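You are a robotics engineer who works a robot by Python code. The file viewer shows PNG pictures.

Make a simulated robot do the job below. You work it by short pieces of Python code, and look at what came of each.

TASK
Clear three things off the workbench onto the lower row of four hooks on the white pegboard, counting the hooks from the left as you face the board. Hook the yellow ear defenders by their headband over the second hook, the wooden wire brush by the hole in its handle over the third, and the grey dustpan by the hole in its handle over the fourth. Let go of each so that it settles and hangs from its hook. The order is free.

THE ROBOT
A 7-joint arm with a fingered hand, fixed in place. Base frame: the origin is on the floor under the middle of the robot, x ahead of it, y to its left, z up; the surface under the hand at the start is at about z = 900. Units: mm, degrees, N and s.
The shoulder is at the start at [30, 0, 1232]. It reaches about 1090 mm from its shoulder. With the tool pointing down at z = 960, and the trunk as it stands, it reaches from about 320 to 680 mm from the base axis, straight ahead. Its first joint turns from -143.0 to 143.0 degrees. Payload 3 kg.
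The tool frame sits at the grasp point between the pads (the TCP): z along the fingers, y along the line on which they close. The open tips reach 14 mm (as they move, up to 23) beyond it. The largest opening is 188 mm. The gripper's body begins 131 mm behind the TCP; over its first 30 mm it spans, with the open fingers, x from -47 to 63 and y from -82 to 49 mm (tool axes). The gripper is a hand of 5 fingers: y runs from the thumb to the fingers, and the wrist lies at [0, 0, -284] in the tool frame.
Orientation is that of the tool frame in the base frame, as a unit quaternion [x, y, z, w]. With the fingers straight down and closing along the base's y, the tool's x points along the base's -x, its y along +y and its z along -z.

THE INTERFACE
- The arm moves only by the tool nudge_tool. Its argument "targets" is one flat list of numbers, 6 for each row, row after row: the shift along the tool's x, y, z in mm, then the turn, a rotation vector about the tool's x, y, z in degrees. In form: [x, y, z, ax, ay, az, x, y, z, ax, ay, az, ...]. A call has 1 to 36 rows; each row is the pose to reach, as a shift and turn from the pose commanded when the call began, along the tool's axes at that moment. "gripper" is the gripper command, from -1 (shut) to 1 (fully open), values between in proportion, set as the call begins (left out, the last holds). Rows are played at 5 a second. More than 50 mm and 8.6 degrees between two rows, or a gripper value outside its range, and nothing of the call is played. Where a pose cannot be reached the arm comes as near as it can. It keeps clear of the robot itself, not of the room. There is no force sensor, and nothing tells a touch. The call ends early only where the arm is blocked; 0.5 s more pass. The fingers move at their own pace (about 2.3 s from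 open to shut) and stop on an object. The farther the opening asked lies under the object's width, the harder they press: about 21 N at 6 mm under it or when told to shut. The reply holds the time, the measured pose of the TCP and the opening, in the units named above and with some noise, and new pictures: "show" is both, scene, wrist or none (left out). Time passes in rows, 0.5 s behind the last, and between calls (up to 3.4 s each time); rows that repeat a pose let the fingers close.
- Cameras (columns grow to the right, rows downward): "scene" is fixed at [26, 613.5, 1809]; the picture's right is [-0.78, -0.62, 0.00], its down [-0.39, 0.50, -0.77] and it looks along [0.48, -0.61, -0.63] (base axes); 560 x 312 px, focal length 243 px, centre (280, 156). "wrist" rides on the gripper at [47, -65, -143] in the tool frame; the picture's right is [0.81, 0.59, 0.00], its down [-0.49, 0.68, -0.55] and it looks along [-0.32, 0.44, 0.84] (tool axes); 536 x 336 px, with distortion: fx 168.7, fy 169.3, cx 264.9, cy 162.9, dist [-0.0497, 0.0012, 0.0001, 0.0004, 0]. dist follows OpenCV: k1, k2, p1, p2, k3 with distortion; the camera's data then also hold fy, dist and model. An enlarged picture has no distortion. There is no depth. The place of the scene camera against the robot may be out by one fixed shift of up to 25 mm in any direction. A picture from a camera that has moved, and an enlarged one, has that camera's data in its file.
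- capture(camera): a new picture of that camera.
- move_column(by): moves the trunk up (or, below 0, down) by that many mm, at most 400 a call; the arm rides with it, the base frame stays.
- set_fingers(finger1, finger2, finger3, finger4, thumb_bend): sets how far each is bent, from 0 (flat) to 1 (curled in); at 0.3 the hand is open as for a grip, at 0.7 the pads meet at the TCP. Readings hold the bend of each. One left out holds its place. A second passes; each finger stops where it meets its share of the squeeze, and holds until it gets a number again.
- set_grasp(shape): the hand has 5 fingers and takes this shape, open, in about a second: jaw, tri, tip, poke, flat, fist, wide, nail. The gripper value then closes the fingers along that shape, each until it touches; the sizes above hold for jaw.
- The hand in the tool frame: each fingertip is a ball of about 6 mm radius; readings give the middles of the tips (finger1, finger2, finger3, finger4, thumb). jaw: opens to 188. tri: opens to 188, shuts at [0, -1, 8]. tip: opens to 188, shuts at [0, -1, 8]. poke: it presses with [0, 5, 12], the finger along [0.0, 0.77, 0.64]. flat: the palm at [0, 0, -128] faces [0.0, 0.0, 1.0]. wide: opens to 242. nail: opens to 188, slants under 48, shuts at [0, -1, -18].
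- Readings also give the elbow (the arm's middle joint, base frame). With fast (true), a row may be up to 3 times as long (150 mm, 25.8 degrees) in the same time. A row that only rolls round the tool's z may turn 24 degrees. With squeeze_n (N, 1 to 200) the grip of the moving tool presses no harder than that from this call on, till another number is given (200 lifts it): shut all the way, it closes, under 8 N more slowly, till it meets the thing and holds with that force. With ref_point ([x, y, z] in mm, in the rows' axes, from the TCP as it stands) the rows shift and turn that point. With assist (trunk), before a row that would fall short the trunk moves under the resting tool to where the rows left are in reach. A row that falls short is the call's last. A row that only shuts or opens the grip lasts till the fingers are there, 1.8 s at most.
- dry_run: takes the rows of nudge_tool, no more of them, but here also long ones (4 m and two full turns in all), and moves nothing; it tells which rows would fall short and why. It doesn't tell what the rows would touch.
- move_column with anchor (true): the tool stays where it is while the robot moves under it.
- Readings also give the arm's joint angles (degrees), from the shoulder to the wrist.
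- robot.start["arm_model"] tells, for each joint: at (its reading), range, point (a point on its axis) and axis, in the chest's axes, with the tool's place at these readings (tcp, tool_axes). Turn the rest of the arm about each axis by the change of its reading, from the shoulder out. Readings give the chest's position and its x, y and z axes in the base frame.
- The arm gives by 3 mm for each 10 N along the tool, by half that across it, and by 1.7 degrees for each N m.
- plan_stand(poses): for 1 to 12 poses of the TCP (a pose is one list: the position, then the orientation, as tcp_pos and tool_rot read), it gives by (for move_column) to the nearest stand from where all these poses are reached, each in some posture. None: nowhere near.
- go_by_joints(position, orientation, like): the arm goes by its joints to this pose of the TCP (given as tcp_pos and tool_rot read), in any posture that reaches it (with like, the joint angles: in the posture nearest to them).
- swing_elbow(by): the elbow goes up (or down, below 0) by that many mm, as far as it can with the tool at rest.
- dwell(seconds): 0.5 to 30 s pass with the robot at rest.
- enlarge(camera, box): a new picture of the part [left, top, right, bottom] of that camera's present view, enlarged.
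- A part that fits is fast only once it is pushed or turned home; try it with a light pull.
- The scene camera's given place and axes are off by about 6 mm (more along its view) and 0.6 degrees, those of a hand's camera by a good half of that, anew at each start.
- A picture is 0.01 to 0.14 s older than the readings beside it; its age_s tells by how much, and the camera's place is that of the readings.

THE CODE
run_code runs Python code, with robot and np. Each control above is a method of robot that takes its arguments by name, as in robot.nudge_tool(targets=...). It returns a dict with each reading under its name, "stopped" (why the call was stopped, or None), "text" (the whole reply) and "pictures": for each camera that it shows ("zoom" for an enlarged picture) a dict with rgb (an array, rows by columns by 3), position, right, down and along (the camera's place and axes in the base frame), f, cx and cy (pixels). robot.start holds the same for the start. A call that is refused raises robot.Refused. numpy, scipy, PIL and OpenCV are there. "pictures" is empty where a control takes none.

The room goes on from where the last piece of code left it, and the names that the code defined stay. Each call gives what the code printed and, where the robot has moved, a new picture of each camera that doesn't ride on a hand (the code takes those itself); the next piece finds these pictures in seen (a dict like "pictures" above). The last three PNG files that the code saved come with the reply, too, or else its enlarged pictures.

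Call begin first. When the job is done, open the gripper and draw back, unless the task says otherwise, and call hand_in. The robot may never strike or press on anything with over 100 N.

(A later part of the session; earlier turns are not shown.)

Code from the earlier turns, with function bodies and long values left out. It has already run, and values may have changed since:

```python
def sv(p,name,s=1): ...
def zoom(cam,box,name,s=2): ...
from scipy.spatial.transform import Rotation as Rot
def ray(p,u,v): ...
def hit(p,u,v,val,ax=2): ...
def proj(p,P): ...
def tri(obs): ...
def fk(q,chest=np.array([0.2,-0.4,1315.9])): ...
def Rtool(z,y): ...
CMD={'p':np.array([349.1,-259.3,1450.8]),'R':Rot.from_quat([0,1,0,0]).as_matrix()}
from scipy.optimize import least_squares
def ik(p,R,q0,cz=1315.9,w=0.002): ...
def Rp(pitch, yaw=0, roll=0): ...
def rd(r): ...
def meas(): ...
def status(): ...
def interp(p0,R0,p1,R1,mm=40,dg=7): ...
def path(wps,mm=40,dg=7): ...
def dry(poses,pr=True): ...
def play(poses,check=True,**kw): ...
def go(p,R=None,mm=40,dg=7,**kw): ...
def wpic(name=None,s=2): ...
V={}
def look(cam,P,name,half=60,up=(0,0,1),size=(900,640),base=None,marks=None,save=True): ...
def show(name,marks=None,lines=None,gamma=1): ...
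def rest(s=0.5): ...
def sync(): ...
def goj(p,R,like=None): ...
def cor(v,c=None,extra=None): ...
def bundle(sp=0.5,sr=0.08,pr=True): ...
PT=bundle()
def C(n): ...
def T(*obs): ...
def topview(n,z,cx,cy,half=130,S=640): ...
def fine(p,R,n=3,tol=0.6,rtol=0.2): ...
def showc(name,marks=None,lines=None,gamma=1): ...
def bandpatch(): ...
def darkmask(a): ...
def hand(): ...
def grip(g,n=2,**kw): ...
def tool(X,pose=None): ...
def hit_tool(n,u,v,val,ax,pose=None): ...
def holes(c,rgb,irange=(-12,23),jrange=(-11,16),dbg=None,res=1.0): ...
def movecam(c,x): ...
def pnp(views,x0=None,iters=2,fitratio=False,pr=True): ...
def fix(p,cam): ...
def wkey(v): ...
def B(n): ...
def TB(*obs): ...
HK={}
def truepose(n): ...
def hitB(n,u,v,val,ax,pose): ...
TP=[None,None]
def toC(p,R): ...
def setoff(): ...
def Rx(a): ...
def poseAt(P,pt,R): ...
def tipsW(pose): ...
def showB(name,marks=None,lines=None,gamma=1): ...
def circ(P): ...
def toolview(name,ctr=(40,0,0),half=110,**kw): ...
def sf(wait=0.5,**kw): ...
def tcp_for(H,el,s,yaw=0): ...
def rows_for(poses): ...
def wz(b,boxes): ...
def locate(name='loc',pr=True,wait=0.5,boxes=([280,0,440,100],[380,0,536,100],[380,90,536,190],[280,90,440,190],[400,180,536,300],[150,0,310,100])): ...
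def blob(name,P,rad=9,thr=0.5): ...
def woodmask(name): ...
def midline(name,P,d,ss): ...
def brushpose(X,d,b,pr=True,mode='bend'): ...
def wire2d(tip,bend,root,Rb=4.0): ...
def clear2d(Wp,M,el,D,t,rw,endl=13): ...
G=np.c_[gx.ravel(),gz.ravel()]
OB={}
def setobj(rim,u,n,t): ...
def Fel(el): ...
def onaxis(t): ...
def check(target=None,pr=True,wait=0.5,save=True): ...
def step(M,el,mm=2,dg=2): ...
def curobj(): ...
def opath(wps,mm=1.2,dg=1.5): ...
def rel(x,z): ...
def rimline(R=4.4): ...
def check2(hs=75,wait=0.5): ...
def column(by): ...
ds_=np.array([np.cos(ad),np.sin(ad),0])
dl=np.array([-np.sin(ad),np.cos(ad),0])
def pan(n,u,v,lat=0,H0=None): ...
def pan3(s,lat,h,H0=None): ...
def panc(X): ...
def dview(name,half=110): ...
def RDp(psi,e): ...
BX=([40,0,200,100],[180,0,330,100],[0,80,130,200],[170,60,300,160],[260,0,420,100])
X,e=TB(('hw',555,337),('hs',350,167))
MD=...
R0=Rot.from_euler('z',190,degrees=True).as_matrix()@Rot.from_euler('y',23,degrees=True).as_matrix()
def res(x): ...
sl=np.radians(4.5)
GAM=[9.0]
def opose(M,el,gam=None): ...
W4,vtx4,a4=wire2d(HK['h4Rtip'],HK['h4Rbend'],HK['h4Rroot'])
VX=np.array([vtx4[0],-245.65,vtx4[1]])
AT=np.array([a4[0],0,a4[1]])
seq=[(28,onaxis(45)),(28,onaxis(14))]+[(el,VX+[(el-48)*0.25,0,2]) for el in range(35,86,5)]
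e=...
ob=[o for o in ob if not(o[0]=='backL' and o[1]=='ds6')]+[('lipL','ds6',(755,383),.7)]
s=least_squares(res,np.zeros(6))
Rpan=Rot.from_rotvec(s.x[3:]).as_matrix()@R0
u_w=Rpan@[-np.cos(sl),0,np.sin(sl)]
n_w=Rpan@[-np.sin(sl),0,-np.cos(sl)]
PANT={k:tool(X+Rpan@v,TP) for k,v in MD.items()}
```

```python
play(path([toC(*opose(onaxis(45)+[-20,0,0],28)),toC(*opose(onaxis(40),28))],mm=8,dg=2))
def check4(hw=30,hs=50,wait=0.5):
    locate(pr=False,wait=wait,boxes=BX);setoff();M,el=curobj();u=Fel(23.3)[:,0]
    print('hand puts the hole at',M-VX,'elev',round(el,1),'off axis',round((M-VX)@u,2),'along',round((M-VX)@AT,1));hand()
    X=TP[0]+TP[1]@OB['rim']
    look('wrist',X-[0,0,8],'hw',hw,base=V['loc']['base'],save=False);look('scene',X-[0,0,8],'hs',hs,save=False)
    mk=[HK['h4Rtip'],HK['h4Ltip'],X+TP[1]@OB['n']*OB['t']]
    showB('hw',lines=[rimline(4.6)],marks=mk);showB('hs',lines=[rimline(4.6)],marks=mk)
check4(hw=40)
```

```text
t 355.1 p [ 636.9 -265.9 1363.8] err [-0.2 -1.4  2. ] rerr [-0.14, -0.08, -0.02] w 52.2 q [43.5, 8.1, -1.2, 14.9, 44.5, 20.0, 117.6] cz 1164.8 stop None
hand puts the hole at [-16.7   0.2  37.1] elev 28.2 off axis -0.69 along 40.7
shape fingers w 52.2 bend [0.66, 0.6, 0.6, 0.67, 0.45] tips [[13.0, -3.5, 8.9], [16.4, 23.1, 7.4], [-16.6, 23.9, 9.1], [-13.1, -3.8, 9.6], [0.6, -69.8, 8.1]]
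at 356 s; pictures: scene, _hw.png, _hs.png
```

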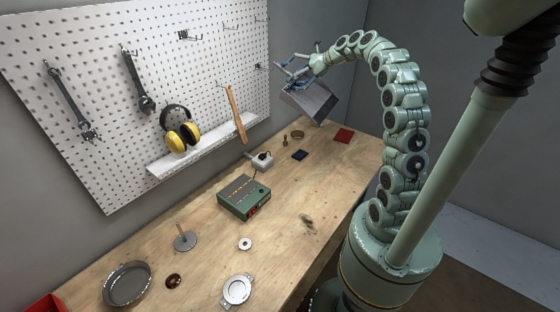

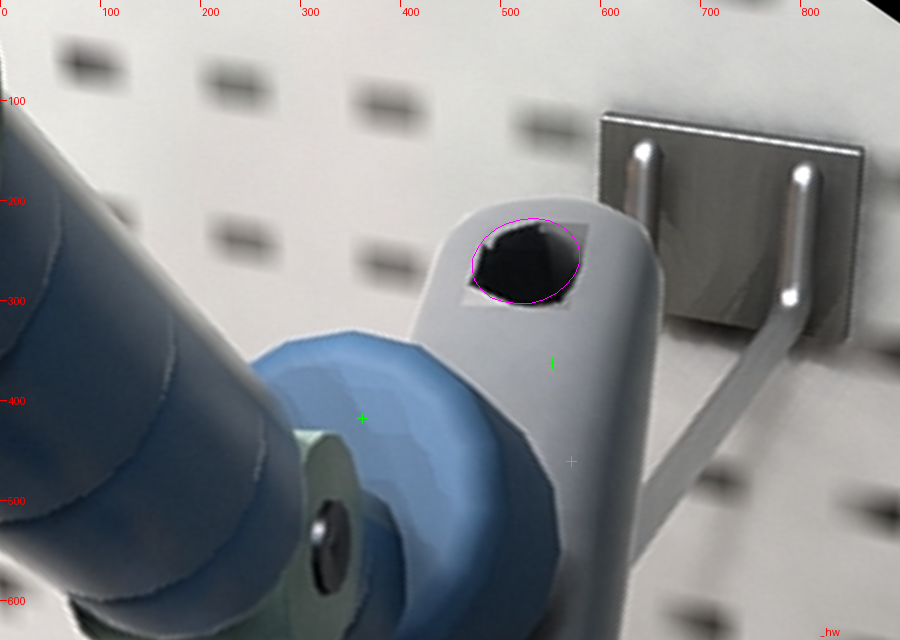

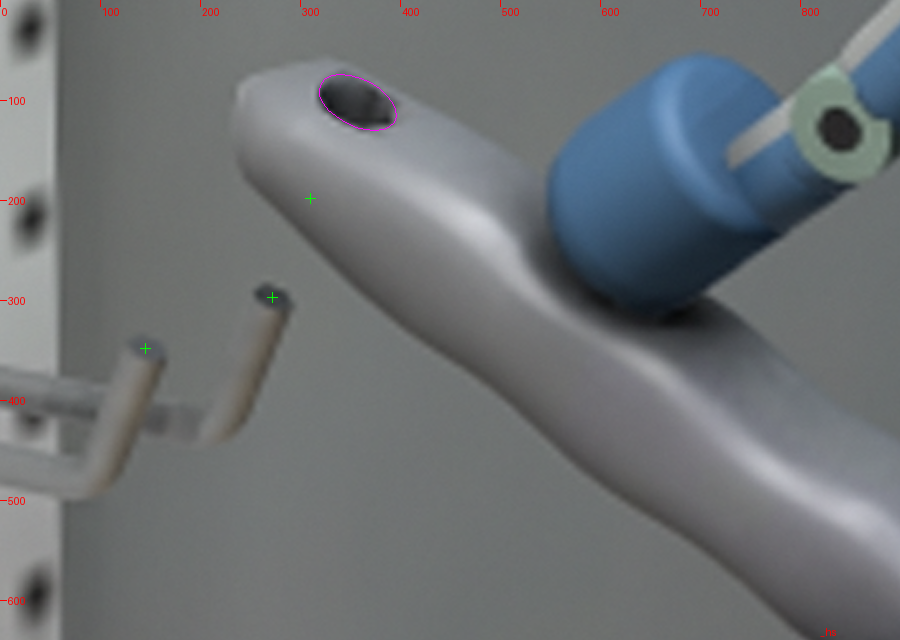

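```python
print(proj(B('hw'),HK['h4Rroot']),proj(B('hw'),HK['h4Rbend']),proj(B('hw'),0.5*(HK['h4Rbend']+HK['h4Rroot'])))
opath([(onaxis(29.5),28)],mm=2.5);check4()
M,el=curobj();off=np.hypot((M-VX)@Fel(23.3)[:,0],M[1]-VX[1]);print('off',off)
if off<1.2:
    opath([(onaxis(22),28)],mm=1.5);check4()
```

```text
[787.7 314.6] [596.2 574.4] [705.3 426.5]
t 357.1 p [ 641.  -266.4 1353. ] err [-1. -2.  1.] rerr [0.26, 0.06, -0.02] w 52.2 q [43.0, 8.4, -1.2, 15.1, 44.7, 19.7, 117.2] cz 1164.8 stop None
hand puts the hole at [-11.6  -0.4  26.6] elev 27.8 off axis -0.14 along 29.0
shape fingers w 52.2 bend [0.66, 0.6, 0.6, 0.67, 0.45] tips [[13.0, -3.5, 8.9], [16.4, 23.1, 7.4], [-16.6, 23.9, 9.1], [-13.1, -3.8, 9.6], [0.6, -69.8, 8.1]]
off 0.4186897349855354
t 359.1 p [ 644.7 -264.5 1346.3] err [-0.3 -0.4  0.9] rerr [0.21, 0.16, 0.14] w 52.2 q [42.4, 8.5, -1.1, 15.4, 44.8, 19.3, 116.5] cz 1164.8 stop None
hand puts the hole at [-8.8  0.8 20.4] elev 27.8 off axis -0.03 along 22.2
shape fingers w 52.2 bend [0.66, 0.6, 0.6, 0.67, 0.45] tips [[13.0, -3.5, 8.9], [16.4, 23.1, 7.4], [-16.6, 23.9, 9.1], [-13.1, -3.8, 9.6], [0.6, -69.8, 8.1]]
at 360 s; pictures: scene, _hw.png, _hs.png
```

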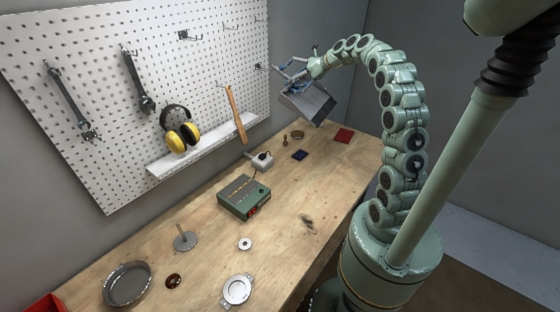

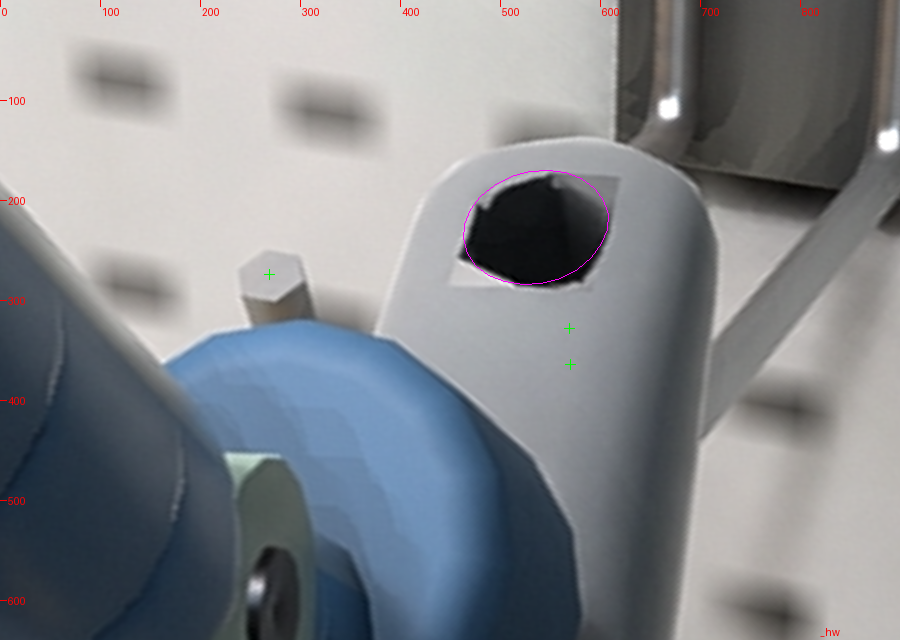

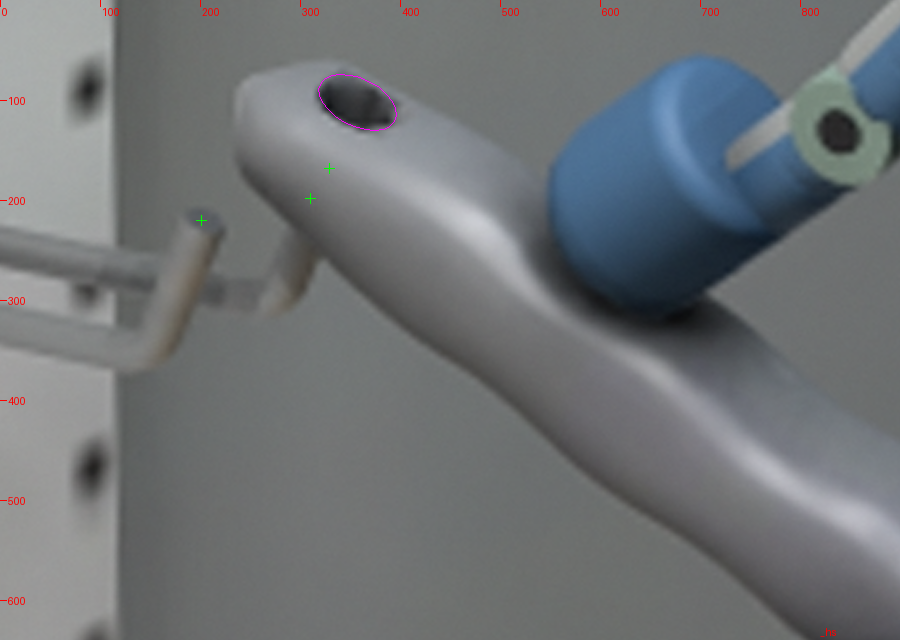

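```python
opath([(onaxis(12),29)],mm=1.5);check4()
```

```text
t 361.4 p [ 651.2 -265.8 1335.7] err [ 0.9 -0.9  1.3] rerr [0.05, 0.19, 0.17] w 52.0 q [40.8, 8.6, -0.1, 16.2, 45.6, 18.0, 113.2] cz 1164.8 stop None
hand puts the hole at [-4.1  0.1 11.1] elev 29.0 off axis 0.59 along 11.8
shape fingers w 52.0 bend [0.66, 0.6, 0.6, 0.67, 0.45] tips [[13.0, -3.5, 8.9], [16.4, 23.1, 7.4], [-16.6, 23.9, 9.1], [-13.1, -3.8, 9.6], [0.6, -69.8, 8.1]]
at 362 s; pictures: scene, _hw.png, _hs.png
```

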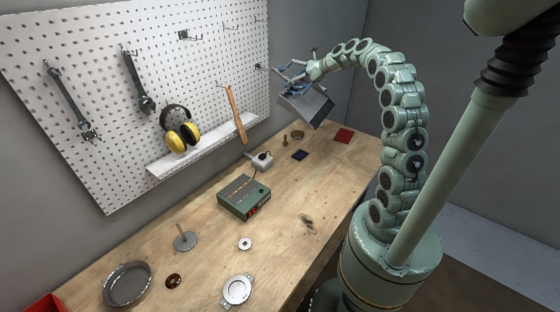

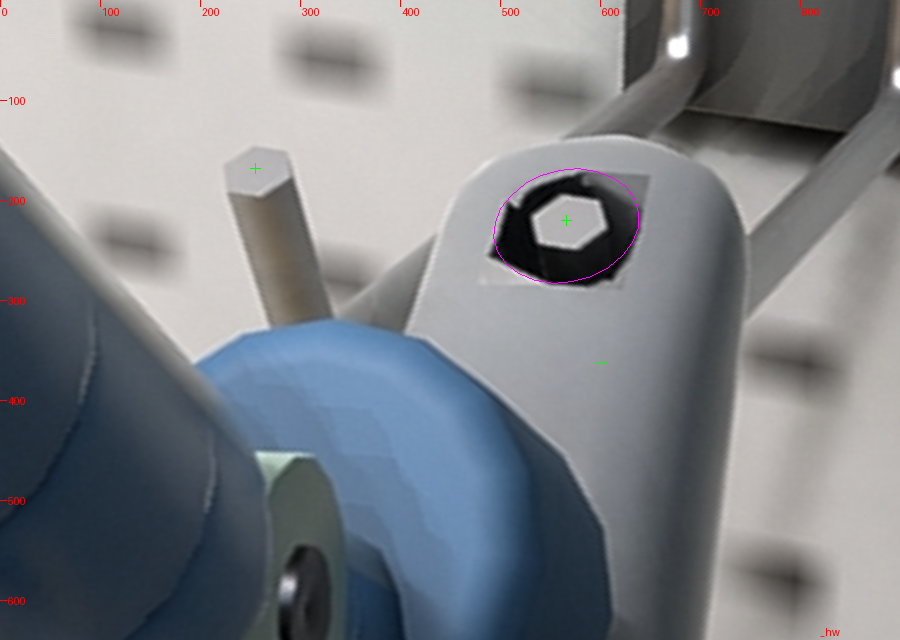

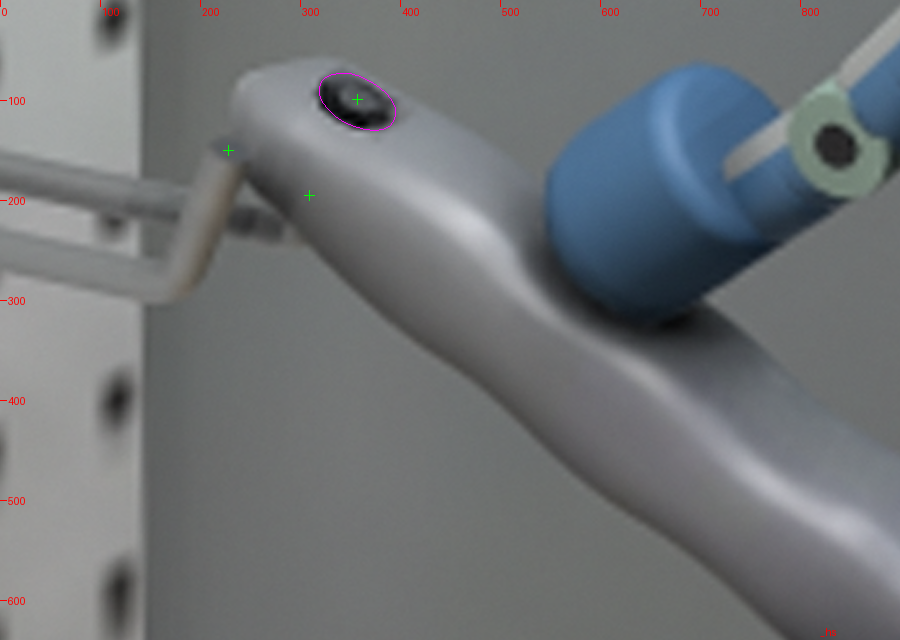

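```python
opath([(rel(-2.8,7.6),34),(rel(-1.6,5.2),40)],dg=1.2);check4()
```

```text
t 364.9 p [ 665.4 -265.6 1315.9] err [-0.6 -0.8  1.7] rerr [0.03, 0.1, 0.02] w 52.0 q [28.6, 7.6, 12.0, 20.9, 48.8, 11.1, 88.5] cz 1164.8 stop None
hand puts the hole at [-2.7 -0.4  7.7] elev 40.2 off axis 0.55 along 8.2
shape fingers w 52.0 bend [0.67, 0.61, 0.6, 0.67, 0.45] tips [[13.0, -3.5, 8.9], [16.4, 23.1, 7.4], [-16.6, 23.9, 9.1], [-13.1, -3.8, 9.6], [0.6, -69.8, 8.1]]
at 365 s; pictures: scene, _hw.png, _hs.png
```

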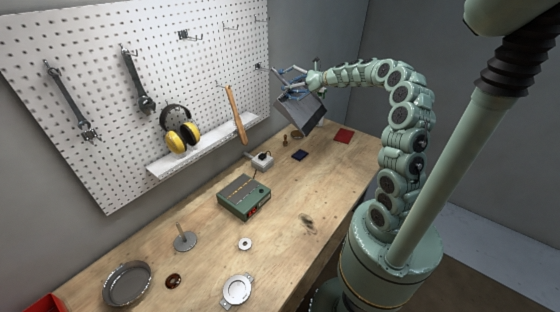

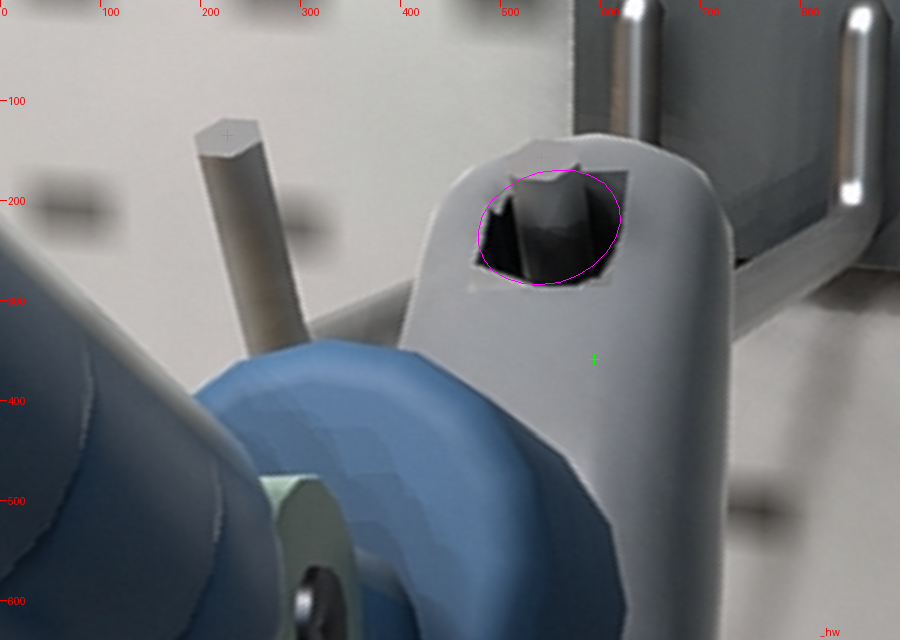

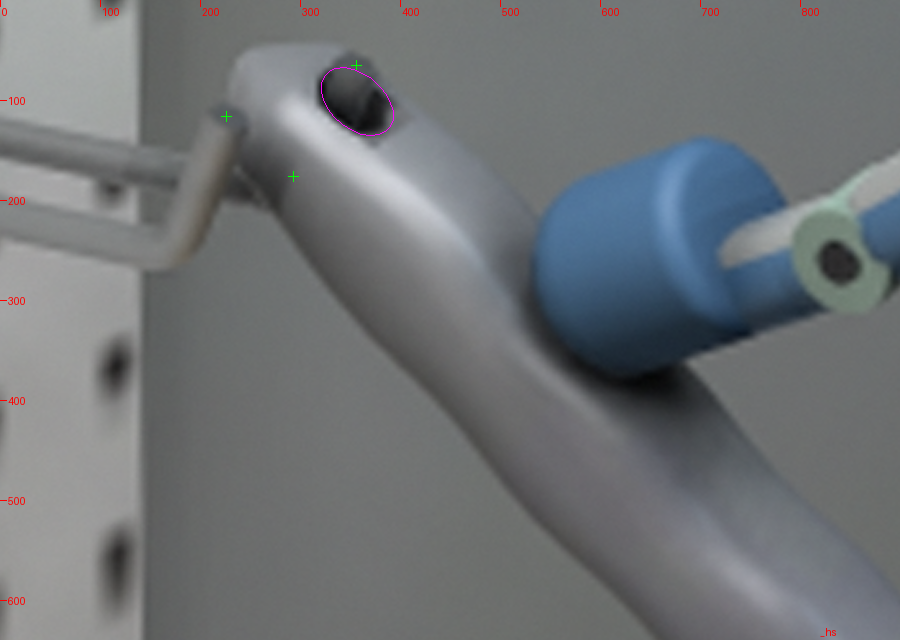

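```python
opath([(rel(-1.6,5.2),40.5),(rel(-0.6,4.0),45),(rel(-0.2,3.6),47)],mm=0.8,dg=1.2);check4()
```

```text
t 367.9 p [ 677.5 -264.  1304.8] err [-0.4  0.6  2.2] rerr [0.13, -0.12, -0.15] w 51.7 q [19.4, 7.3, 22.8, 21.8, 47.7, 8.0, 72.0] cz 1164.8 stop None
hand puts the hole at [-0.8 -0.3  4.4] elev 47.3 off axis 1.01 along 4.4
shape fingers w 52.4 bend [0.67, 0.6, 0.6, 0.67, 0.45] tips [[13.4, -4.3, 8.5], [17.6, 24.4, 7.9], [-17.9, 24.4, 6.6], [-13.3, -4.0, 8.5], [0.2, -71.0, 7.9]]
at 368 s; pictures: scene, _hw.png, _hs.png
```

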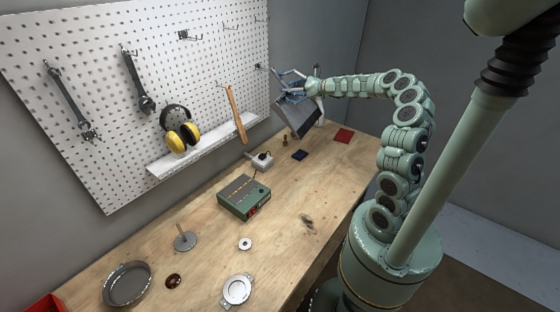

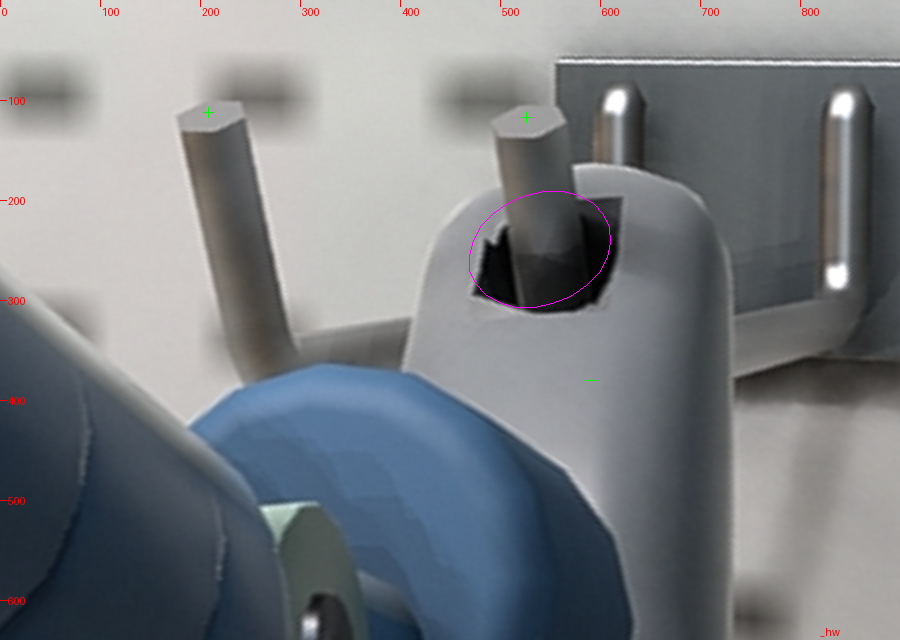

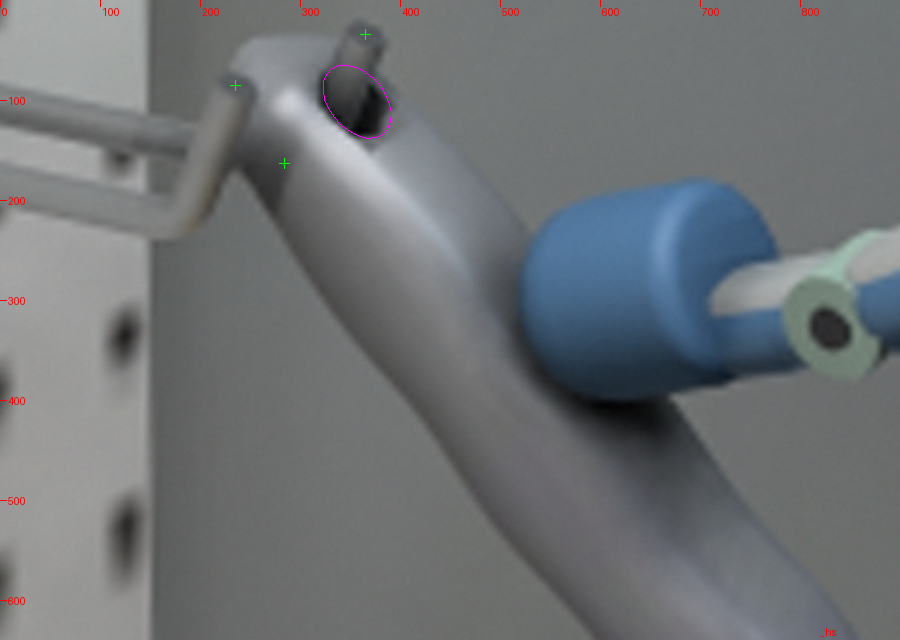

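```python
dry([toC(*opose(rel(*xz),el)) for xz,el in[((.4,3.2),50),((1.6,2.2),55),((2.8,1.4),60),((4.2,.8),65),((5.6,.2),70),((8,-.2),75),((12,-.4),80),((16,-.8),84)]])
opath([(rel(0.4,3.0),50),(rel(1.5,2.0),54.5)],mm=0.8,dg=1.2);check4()
opath([(rel(2.8,1.2),60),(rel(3.3,1.0),62)],mm=0.8,dg=1.2);check4()
```

```text
every row is in reach
t 370.3 p [ 691.5 -265.6 1294.8] err [ 0.3 -0.9  1.2] rerr [0.03, -0.03, -0.03] w 52.3 q [11.2, 7.3, 32.3, 21.1, 50.5, 7.1, 53.4] cz 1159.8 stop None
hand puts the hole at [ 2.1 -0.9  2.8] elev 54.3 off axis 2.98 along 1.7
shape fingers w 52.5 bend [0.67, 0.6, 0.6, 0.67, 0.45] tips [[13.4, -4.3, 8.5], [18.3, 23.7, 7.8], [-18.1, 24.3, 7.0], [-13.3, -4.0, 8.5], [0.2, -69.9, 7.6]]
t 373.5 p [ 701.8 -264.9 1288.6] err [-3.1 -1.4  2.2] rerr [0.18, -0.68, -0.11] w 52.5 q [10.0, 8.5, 34.9, 21.4, 71.6, 9.3, 28.2] cz 1145.3 stop None
hand puts the hole at [ 1.1 -0.1  2.5] elev 62.8 off axis 2.01 along 1.9
shape fingers w 52.5 bend [0.67, 0.6, 0.6, 0.67, 0.47] tips [[11.9, -4.3, 8.6], [18.2, 23.8, 7.2], [-17.0, 24.8, 8.3], [-12.4, -4.1, 8.7], [0.0, -70.0, 9.6]]
at 374 s; pictures: scene, _hw.png, _hs.png
```

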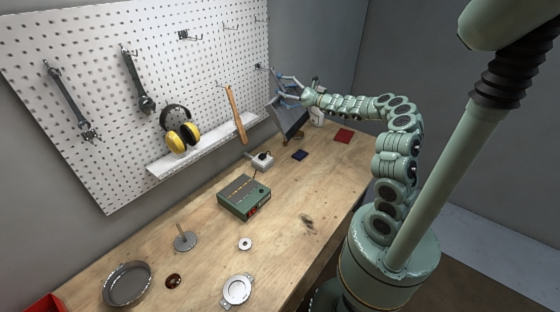

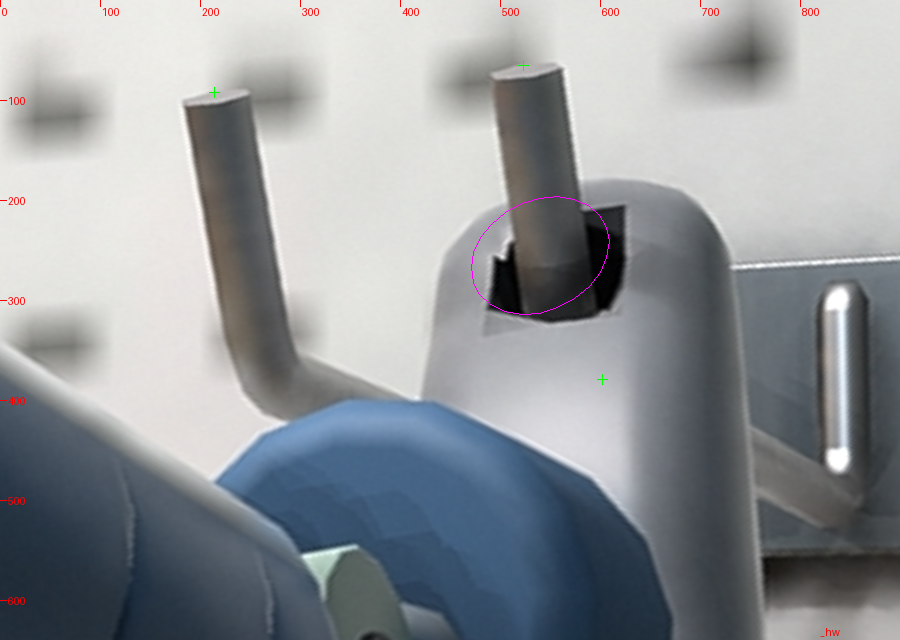

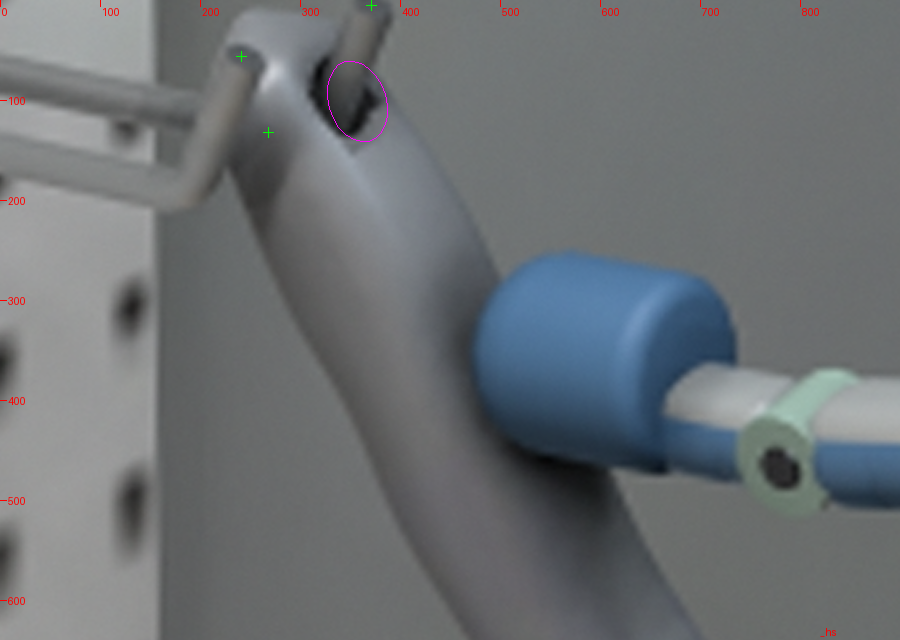

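```python
opath([(rel(3.6,0.9),65),(rel(5.5,0.2),71)],mm=0.8,dg=1.2);check4()
look('scene',[720,-220,1230],'ds6',260,save=False);showB('ds6',marks=[TP[0]+TP[1]@v for v in PANT.values()])
print({k:np.round(TP[0]+TP[1]@v).tolist() for k,v in PANT.items()})
```

```text
t 376.3 p [ 720.4 -266.1 1282.4] err [-3.  -2.3  2.1] rerr [0.08, -0.28, 0.12] w 52.4 q [6.4, 12.4, 37.0, 20.4, 83.4, 14.9, 14.0] cz 1173.7 stop None
hand puts the hole at [6.  1.  0.4] elev 70.5 off axis 5.64 along -2.0
shape fingers w 52.4 bend [0.67, 0.59, 0.6, 0.67, 0.44] tips [[11.9, -4.3, 8.6], [17.7, 25.3, 9.2], [-17.0, 24.8, 8.3], [-12.4, -4.1, 8.7], [-0.7, -69.5, 8.3]]
{'hole': [736.0, -245.0, 1390.0], 'backL': [707.0, -382.0, 1302.0], 'backR': [694.0, -144.0, 1266.0], 'lipL': [664.0, -414.0, 1091.0], 'lipR': [650.0, -179.0, 1056.0], 'botR': [737.0, -145.0, 1247.0], 'botL': [750.0, -382.0, 1283.0], 'sideR': [675.0, -152.0, 1224.0]}
at 377 s; pictures: scene, _hw.png, _hs.png, _ds6.png
```

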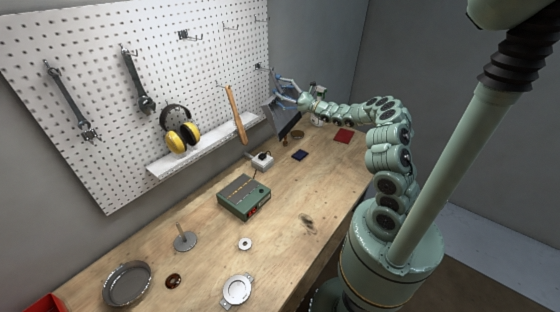

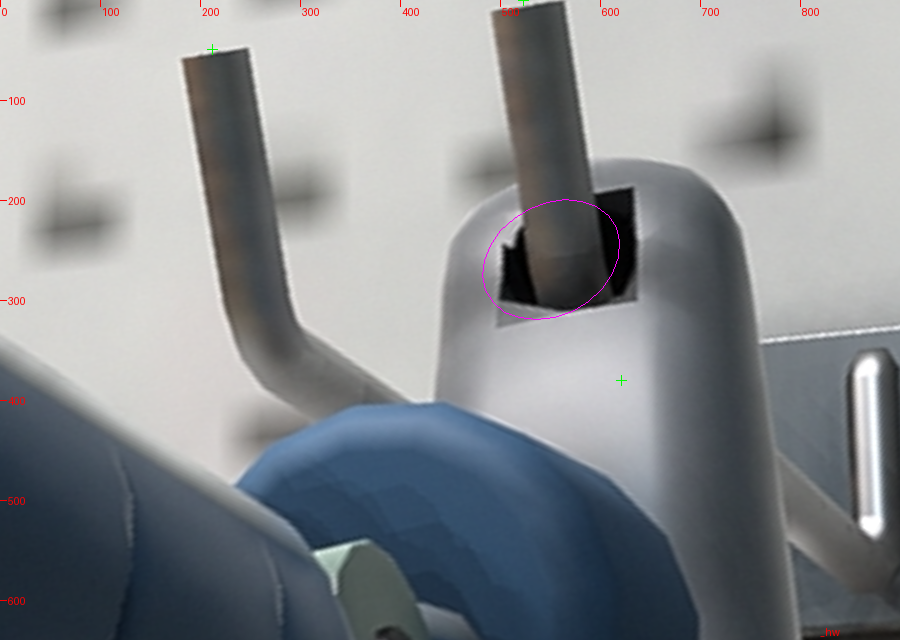

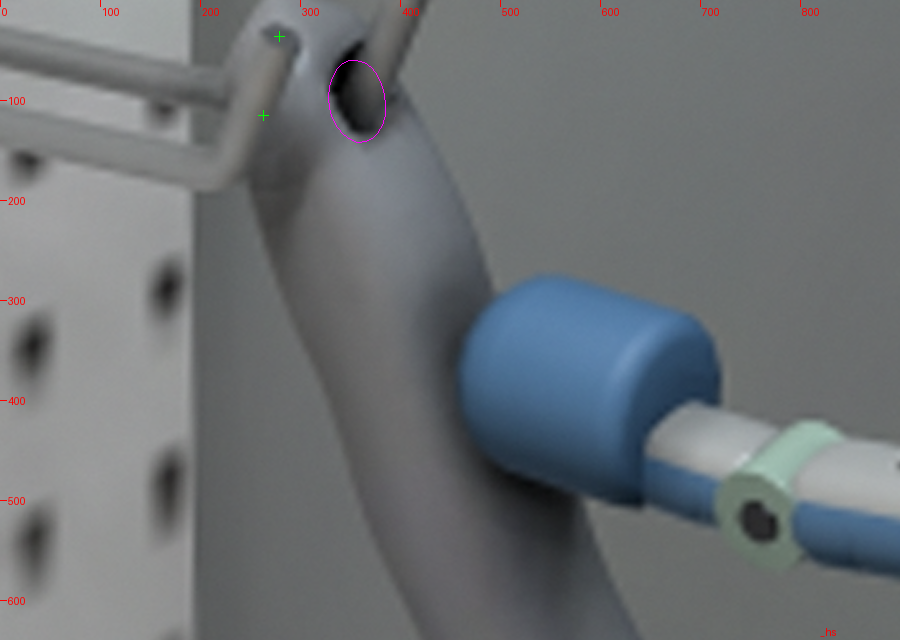

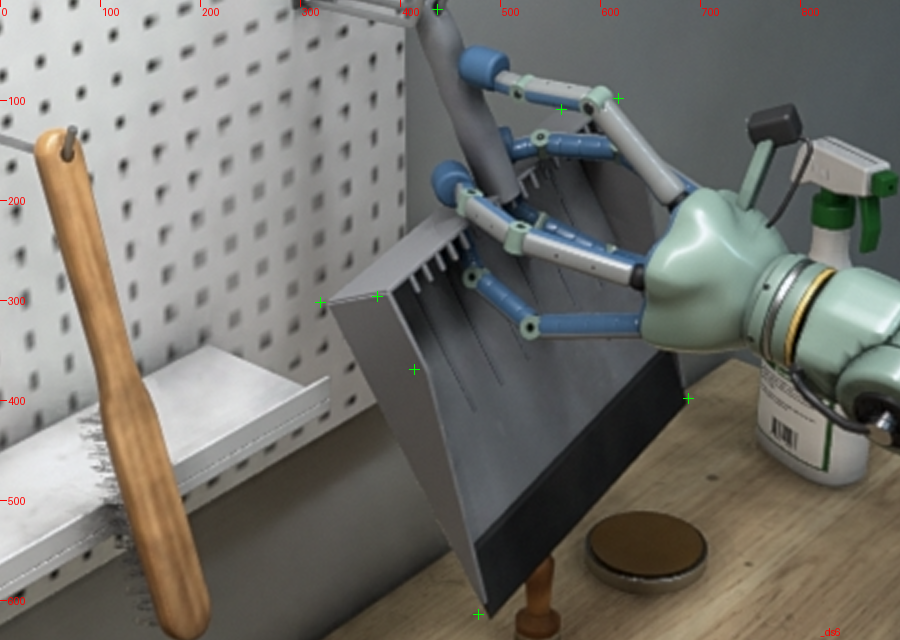

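```python
opath([(rel(7.5,-0.1),75),(rel(9.5,-0.4),78)],mm=0.8,dg=1.2);check4()
ok=dry([toC(*opose(rel(*xz),el)) for xz,el in[((12,-.6),81),((15,-.9),83)]])
if 'short' not in ok:
    opath([(rel(12,-0.6),81),(rel(15,-0.9),83)],mm=0.8,dg=1.2);check4()
look('scene',[740,-220,1230],'ds6',260,save=False);showB('ds6',marks=[TP[0]+TP[1]@v for v in PANT.values()])
```

```text
t 378.7 p [ 738.5 -262.7 1277.3] err [-1.4  1.9 -0.5] rerr [0.05, 0.27, 0.2] w 51.7 q [8.5, 16.2, 31.8, 20.4, 98.8, 20.3, 8.6] cz 1176.1 stop None
hand puts the hole at [11.8  1.4 -0.6] elev 77.3 off axis 10.63 along -5.2
shape fingers w 51.7 bend [0.67, 0.6, 0.6, 0.67, 0.44] tips [[11.9, -4.8, 8.1], [17.7, 25.3, 9.2], [-17.5, 24.3, 8.4], [-12.4, -4.1, 8.7], [-0.7, -69.5, 8.3]]
every row is in reach
t 381.4 p [ 754.1 -265.4 1276.5] err [ 1.   0.5 -0.6] rerr [-0.16, 0.16, 0.06] w 54.2 q [8.3, 19.1, 28.5, 19.4, 108.4, 24.2, 8.3] cz 1175.3 stop None
hand puts the hole at [15.1  0.  -0.2] elev 83.0 off axis 13.82 along -6.2
shape fingers w 54.5 bend [0.68, 0.6, 0.6, 0.67, 0.44] tips [[11.2, -4.1, 8.4], [17.7, 24.3, 8.0], [-17.3, 23.9, 7.8], [-11.1, -3.8, 9.5], [-0.4, -71.8, 7.9]]
at 382 s; pictures: scene, _hw.png, _hs.png, _ds6.png
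```

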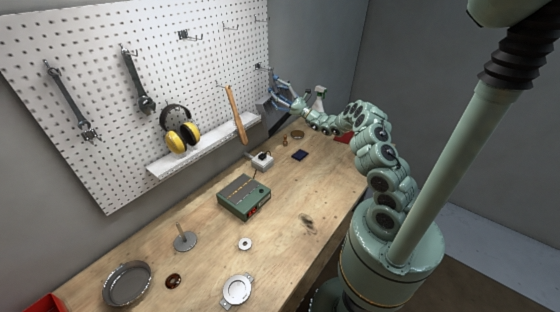

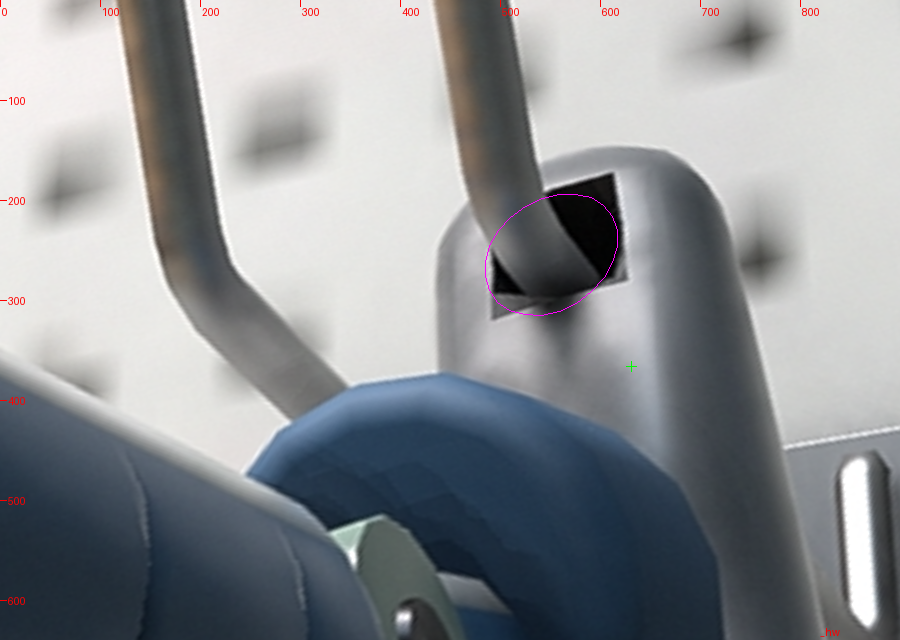

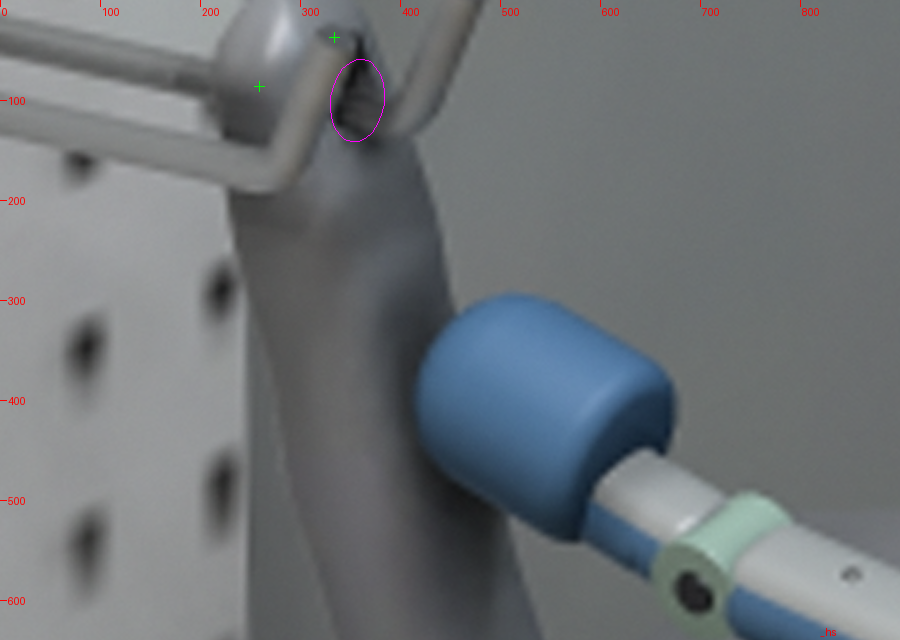

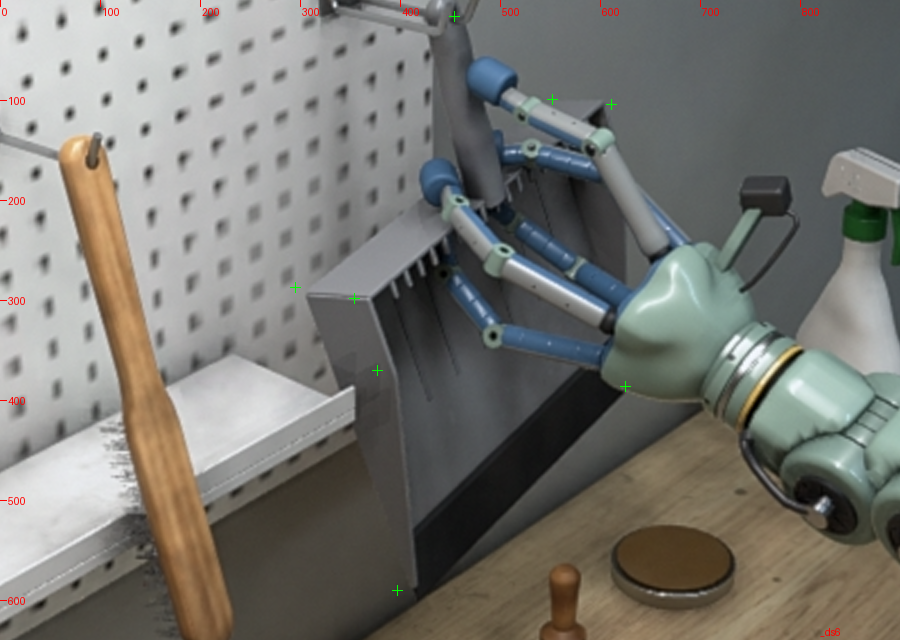

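```python
M0,e0=curobj()
play([toC(*opose(rel(15,-1.3),83,g)) for g in(8.3,7.6,7.0,6.4,6.0)],check=False);GAM[0]=6.0
sf(finger1=0.58,finger4=0.58)
sf(finger2=0.57,finger3=0.57)
nw=CMD['R']@OB['n'];print(nw)
go(CMD['p']-nw*7,mm=2);sf(finger2=0.53,finger3=0.53)
go(CMD['p']-nw*5,mm=2);sf(finger2=0.48,finger3=0.48,finger1=0.55,finger4=0.55)
dview('d10');look('scene',[740,-240,1280],'ds6',220);
```

```text
t 383.4 p [ 752.4 -259.5 1276.3] err [-0.4  0.6  1. ] rerr [0.16, 0.11, 0.03] w 54.5 q [7.1, 18.8, 29.2, 20.0, 110.0, 24.1, 8.5] cz 1175.3 stop None
shape fingers w 50.7 bend [0.57, 0.6, 0.6, 0.57, 0.46] tips [[35.2, -10.5, 7.8], [17.4, 24.2, 6.9], [-18.0, 24.2, 8.1], [-35.0, -10.5, 8.3], [0.5, -66.9, 7.2]]
shape fingers w 50.7 bend [0.57, 0.56, 0.56, 0.57, 0.46] tips [[35.2, -10.5, 7.8], [23.1, 32.1, 6.8], [-22.7, 31.5, 7.6], [-35.0, -10.5, 8.3], [0.5, -66.9, 7.2]]
[ 1.  -0.  -0.1]
t 387.9 p [ 744.4 -260.9 1278.7] err [-1.5 -0.8  2.6] rerr [0.09, 0.05, 0.08] w 50.7 q [8.1, 18.4, 29.7, 20.6, 108.4, 24.1, 7.1] cz 1175.3 stop None
shape fingers w 50.7 bend [0.57, 0.53, 0.53, 0.57, 0.46] tips [[35.2, -10.5, 7.8], [27.8, 36.4, 6.6], [-27.7, 37.0, 7.7], [-35.0, -10.5, 8.3], [0.5, -66.9, 7.2]]
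t 390.2 p [ 741.  -261.6 1278.3] err [ 0.1 -1.5  1.6] rerr [0.16, 0.11, 0.03] w 50.7 q [8.8, 18.2, 30.0, 20.9, 107.5, 24.0, 6.4] cz 1175.3 stop None
shape fingers w 52.1 bend [0.55, 0.48, 0.48, 0.55, 0.46] tips [[38.5, -13.5, 8.1], [33.9, 47.0, 7.4], [-34.1, 47.4, 8.5], [-39.1, -13.7, 7.4], [0.5, -66.9, 7.2]]
at 392 s; pictures: scene, d10.png, ds6.png
```

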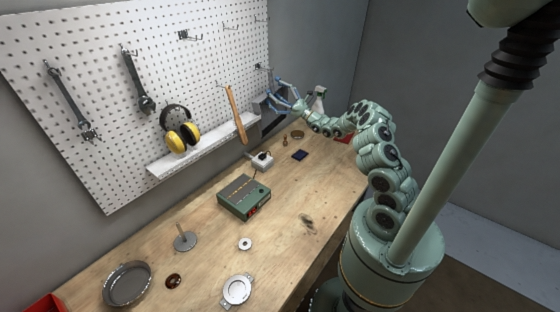

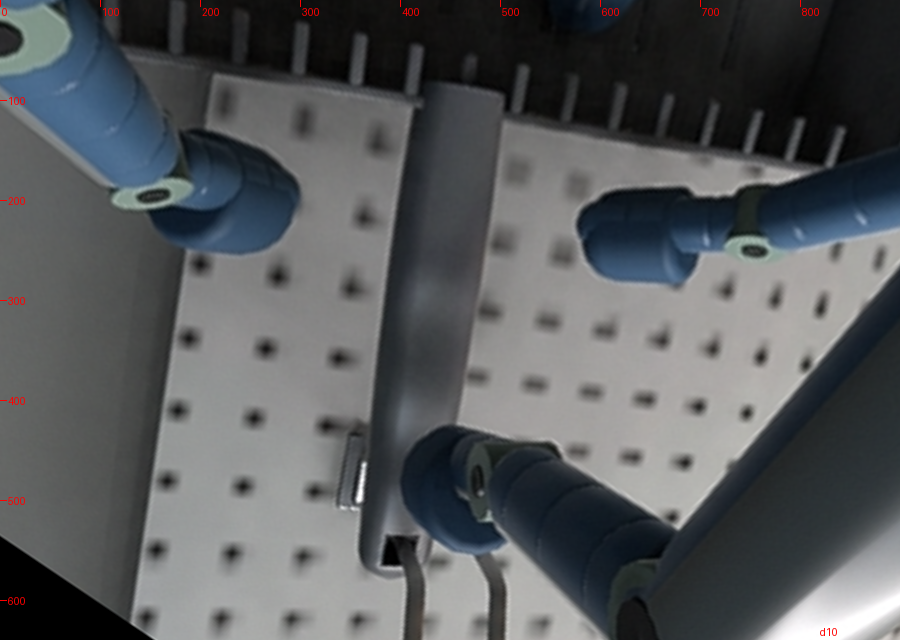

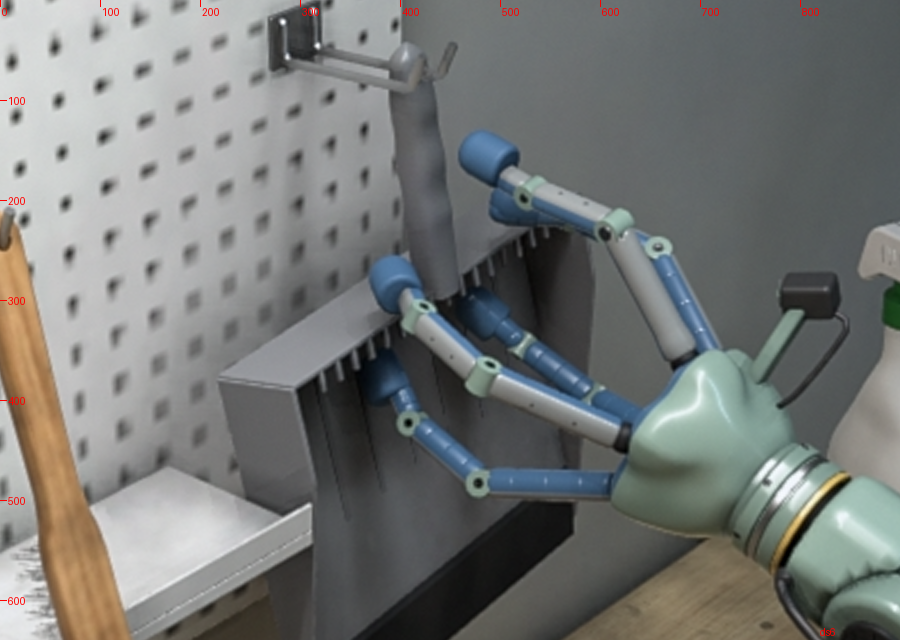

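```python
ok=go(CMD['p']-nw*45,mm=5)
if ok:
    W_=[([640,-262,1300],Rp(85,0,270)),([570,-250,1300],Rp(60,0,262))]
    ok=play(path(W_,mm=20,dg=4))
rest(2.0);look('scene',[760,-240,1230],'ds6',300);wpic('w.png');
```

```text
t 394.0 p [ 695.5 -261.3 1282.4] err [-0.7 -1.3  0.6] rerr [0.16, 0.11, 0.03] w 52.1 q [18.2, 16.7, 30.2, 24.5, 102.1, 24.3, -1.0] cz 1180.0 stop None
t 397.2 p [ 568.5 -252.8 1302.9] err [-1.5 -2.8  2.9] rerr [-0.22, 0.1, -0.07] w 52.2 q [47.4, 2.7, -1.2, 27.2, 76.6, 14.0, 73.7] cz 1179.7 stop None
t 399.2 p [ 568.6 -252.3 1302.8] err [-1.4 -2.3  2.8] rerr [-0.1, 0.07, -0.11] w 52.2 q [47.4, 2.7, -1.1, 27.2, 76.6, 14.0, 73.6] cz 1179.7 stop None
at 399 s; pictures: scene, ds6.png, w.png
```

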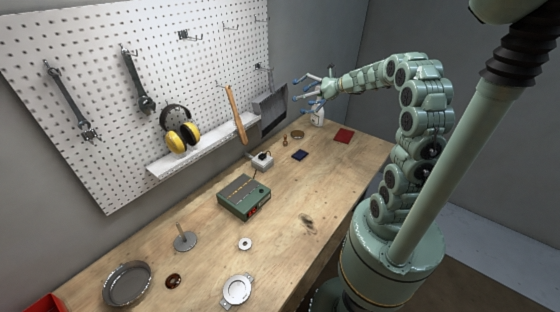

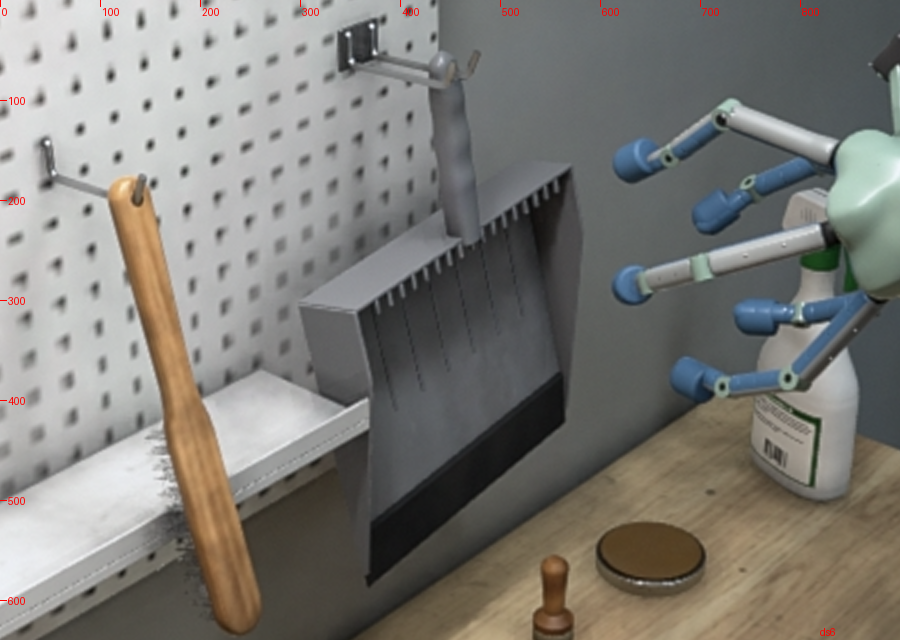

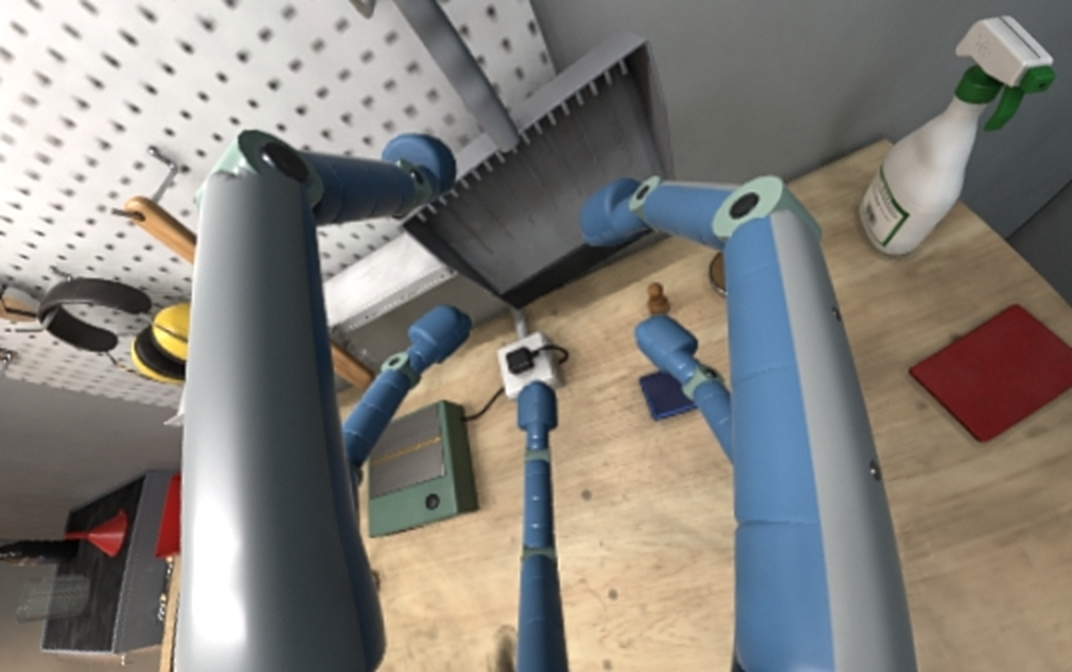

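```python
rd(robot.set_grasp(shape='jaw'))
go([500,-200,1300],Rp(45,0,250))
r=robot.dwell(seconds=4)
print(r['text'])
look('scene',[770,0,1280],'fin',420)
```

```text
t 401.7 p [ 498.9 -202.2 1299.7] err [-1.1 -2.2 -0.3] rerr [-0.09, 0.22, -0.31] w 188.0 q [54.2, -1.4, -12.1, 26.2, 67.7, 20.9, 85.7] cz 1179.7 stop None
time: 405.7
tcp_pos: [499.3, -202.1, 1299.9]
tool_rot: [0.756, -0.532, 0.313, -0.217]
width: 188.0
shape: jaw
bend: [0.3, 0.3, 0.3, 0.3, 0.3]
fingertips: [[95.3, -31.2, 7.6], [58.7, 81.7, 8.4], [-59.0, 81.2, 7.7], [-96.2, -30.7, 8.0], [-0.1, -100.1, 7.1]]
joint angles: [54.2, -1.4, -12.0, 26.1, 67.7, 20.9, 85.6]
elbow: [157.8, -41.8, 1580.1]
trunk travel left (down, up): [-204.0, 286.0]
chest position: [-0.5, 0.3, 1179.7]
chest axes: [[1.0, 0.0, 0.0], [0.0, 1.0, 0.0], [0.0, 0.0, 1.0]]
at 406 s; pictures: scene, fin.png
```

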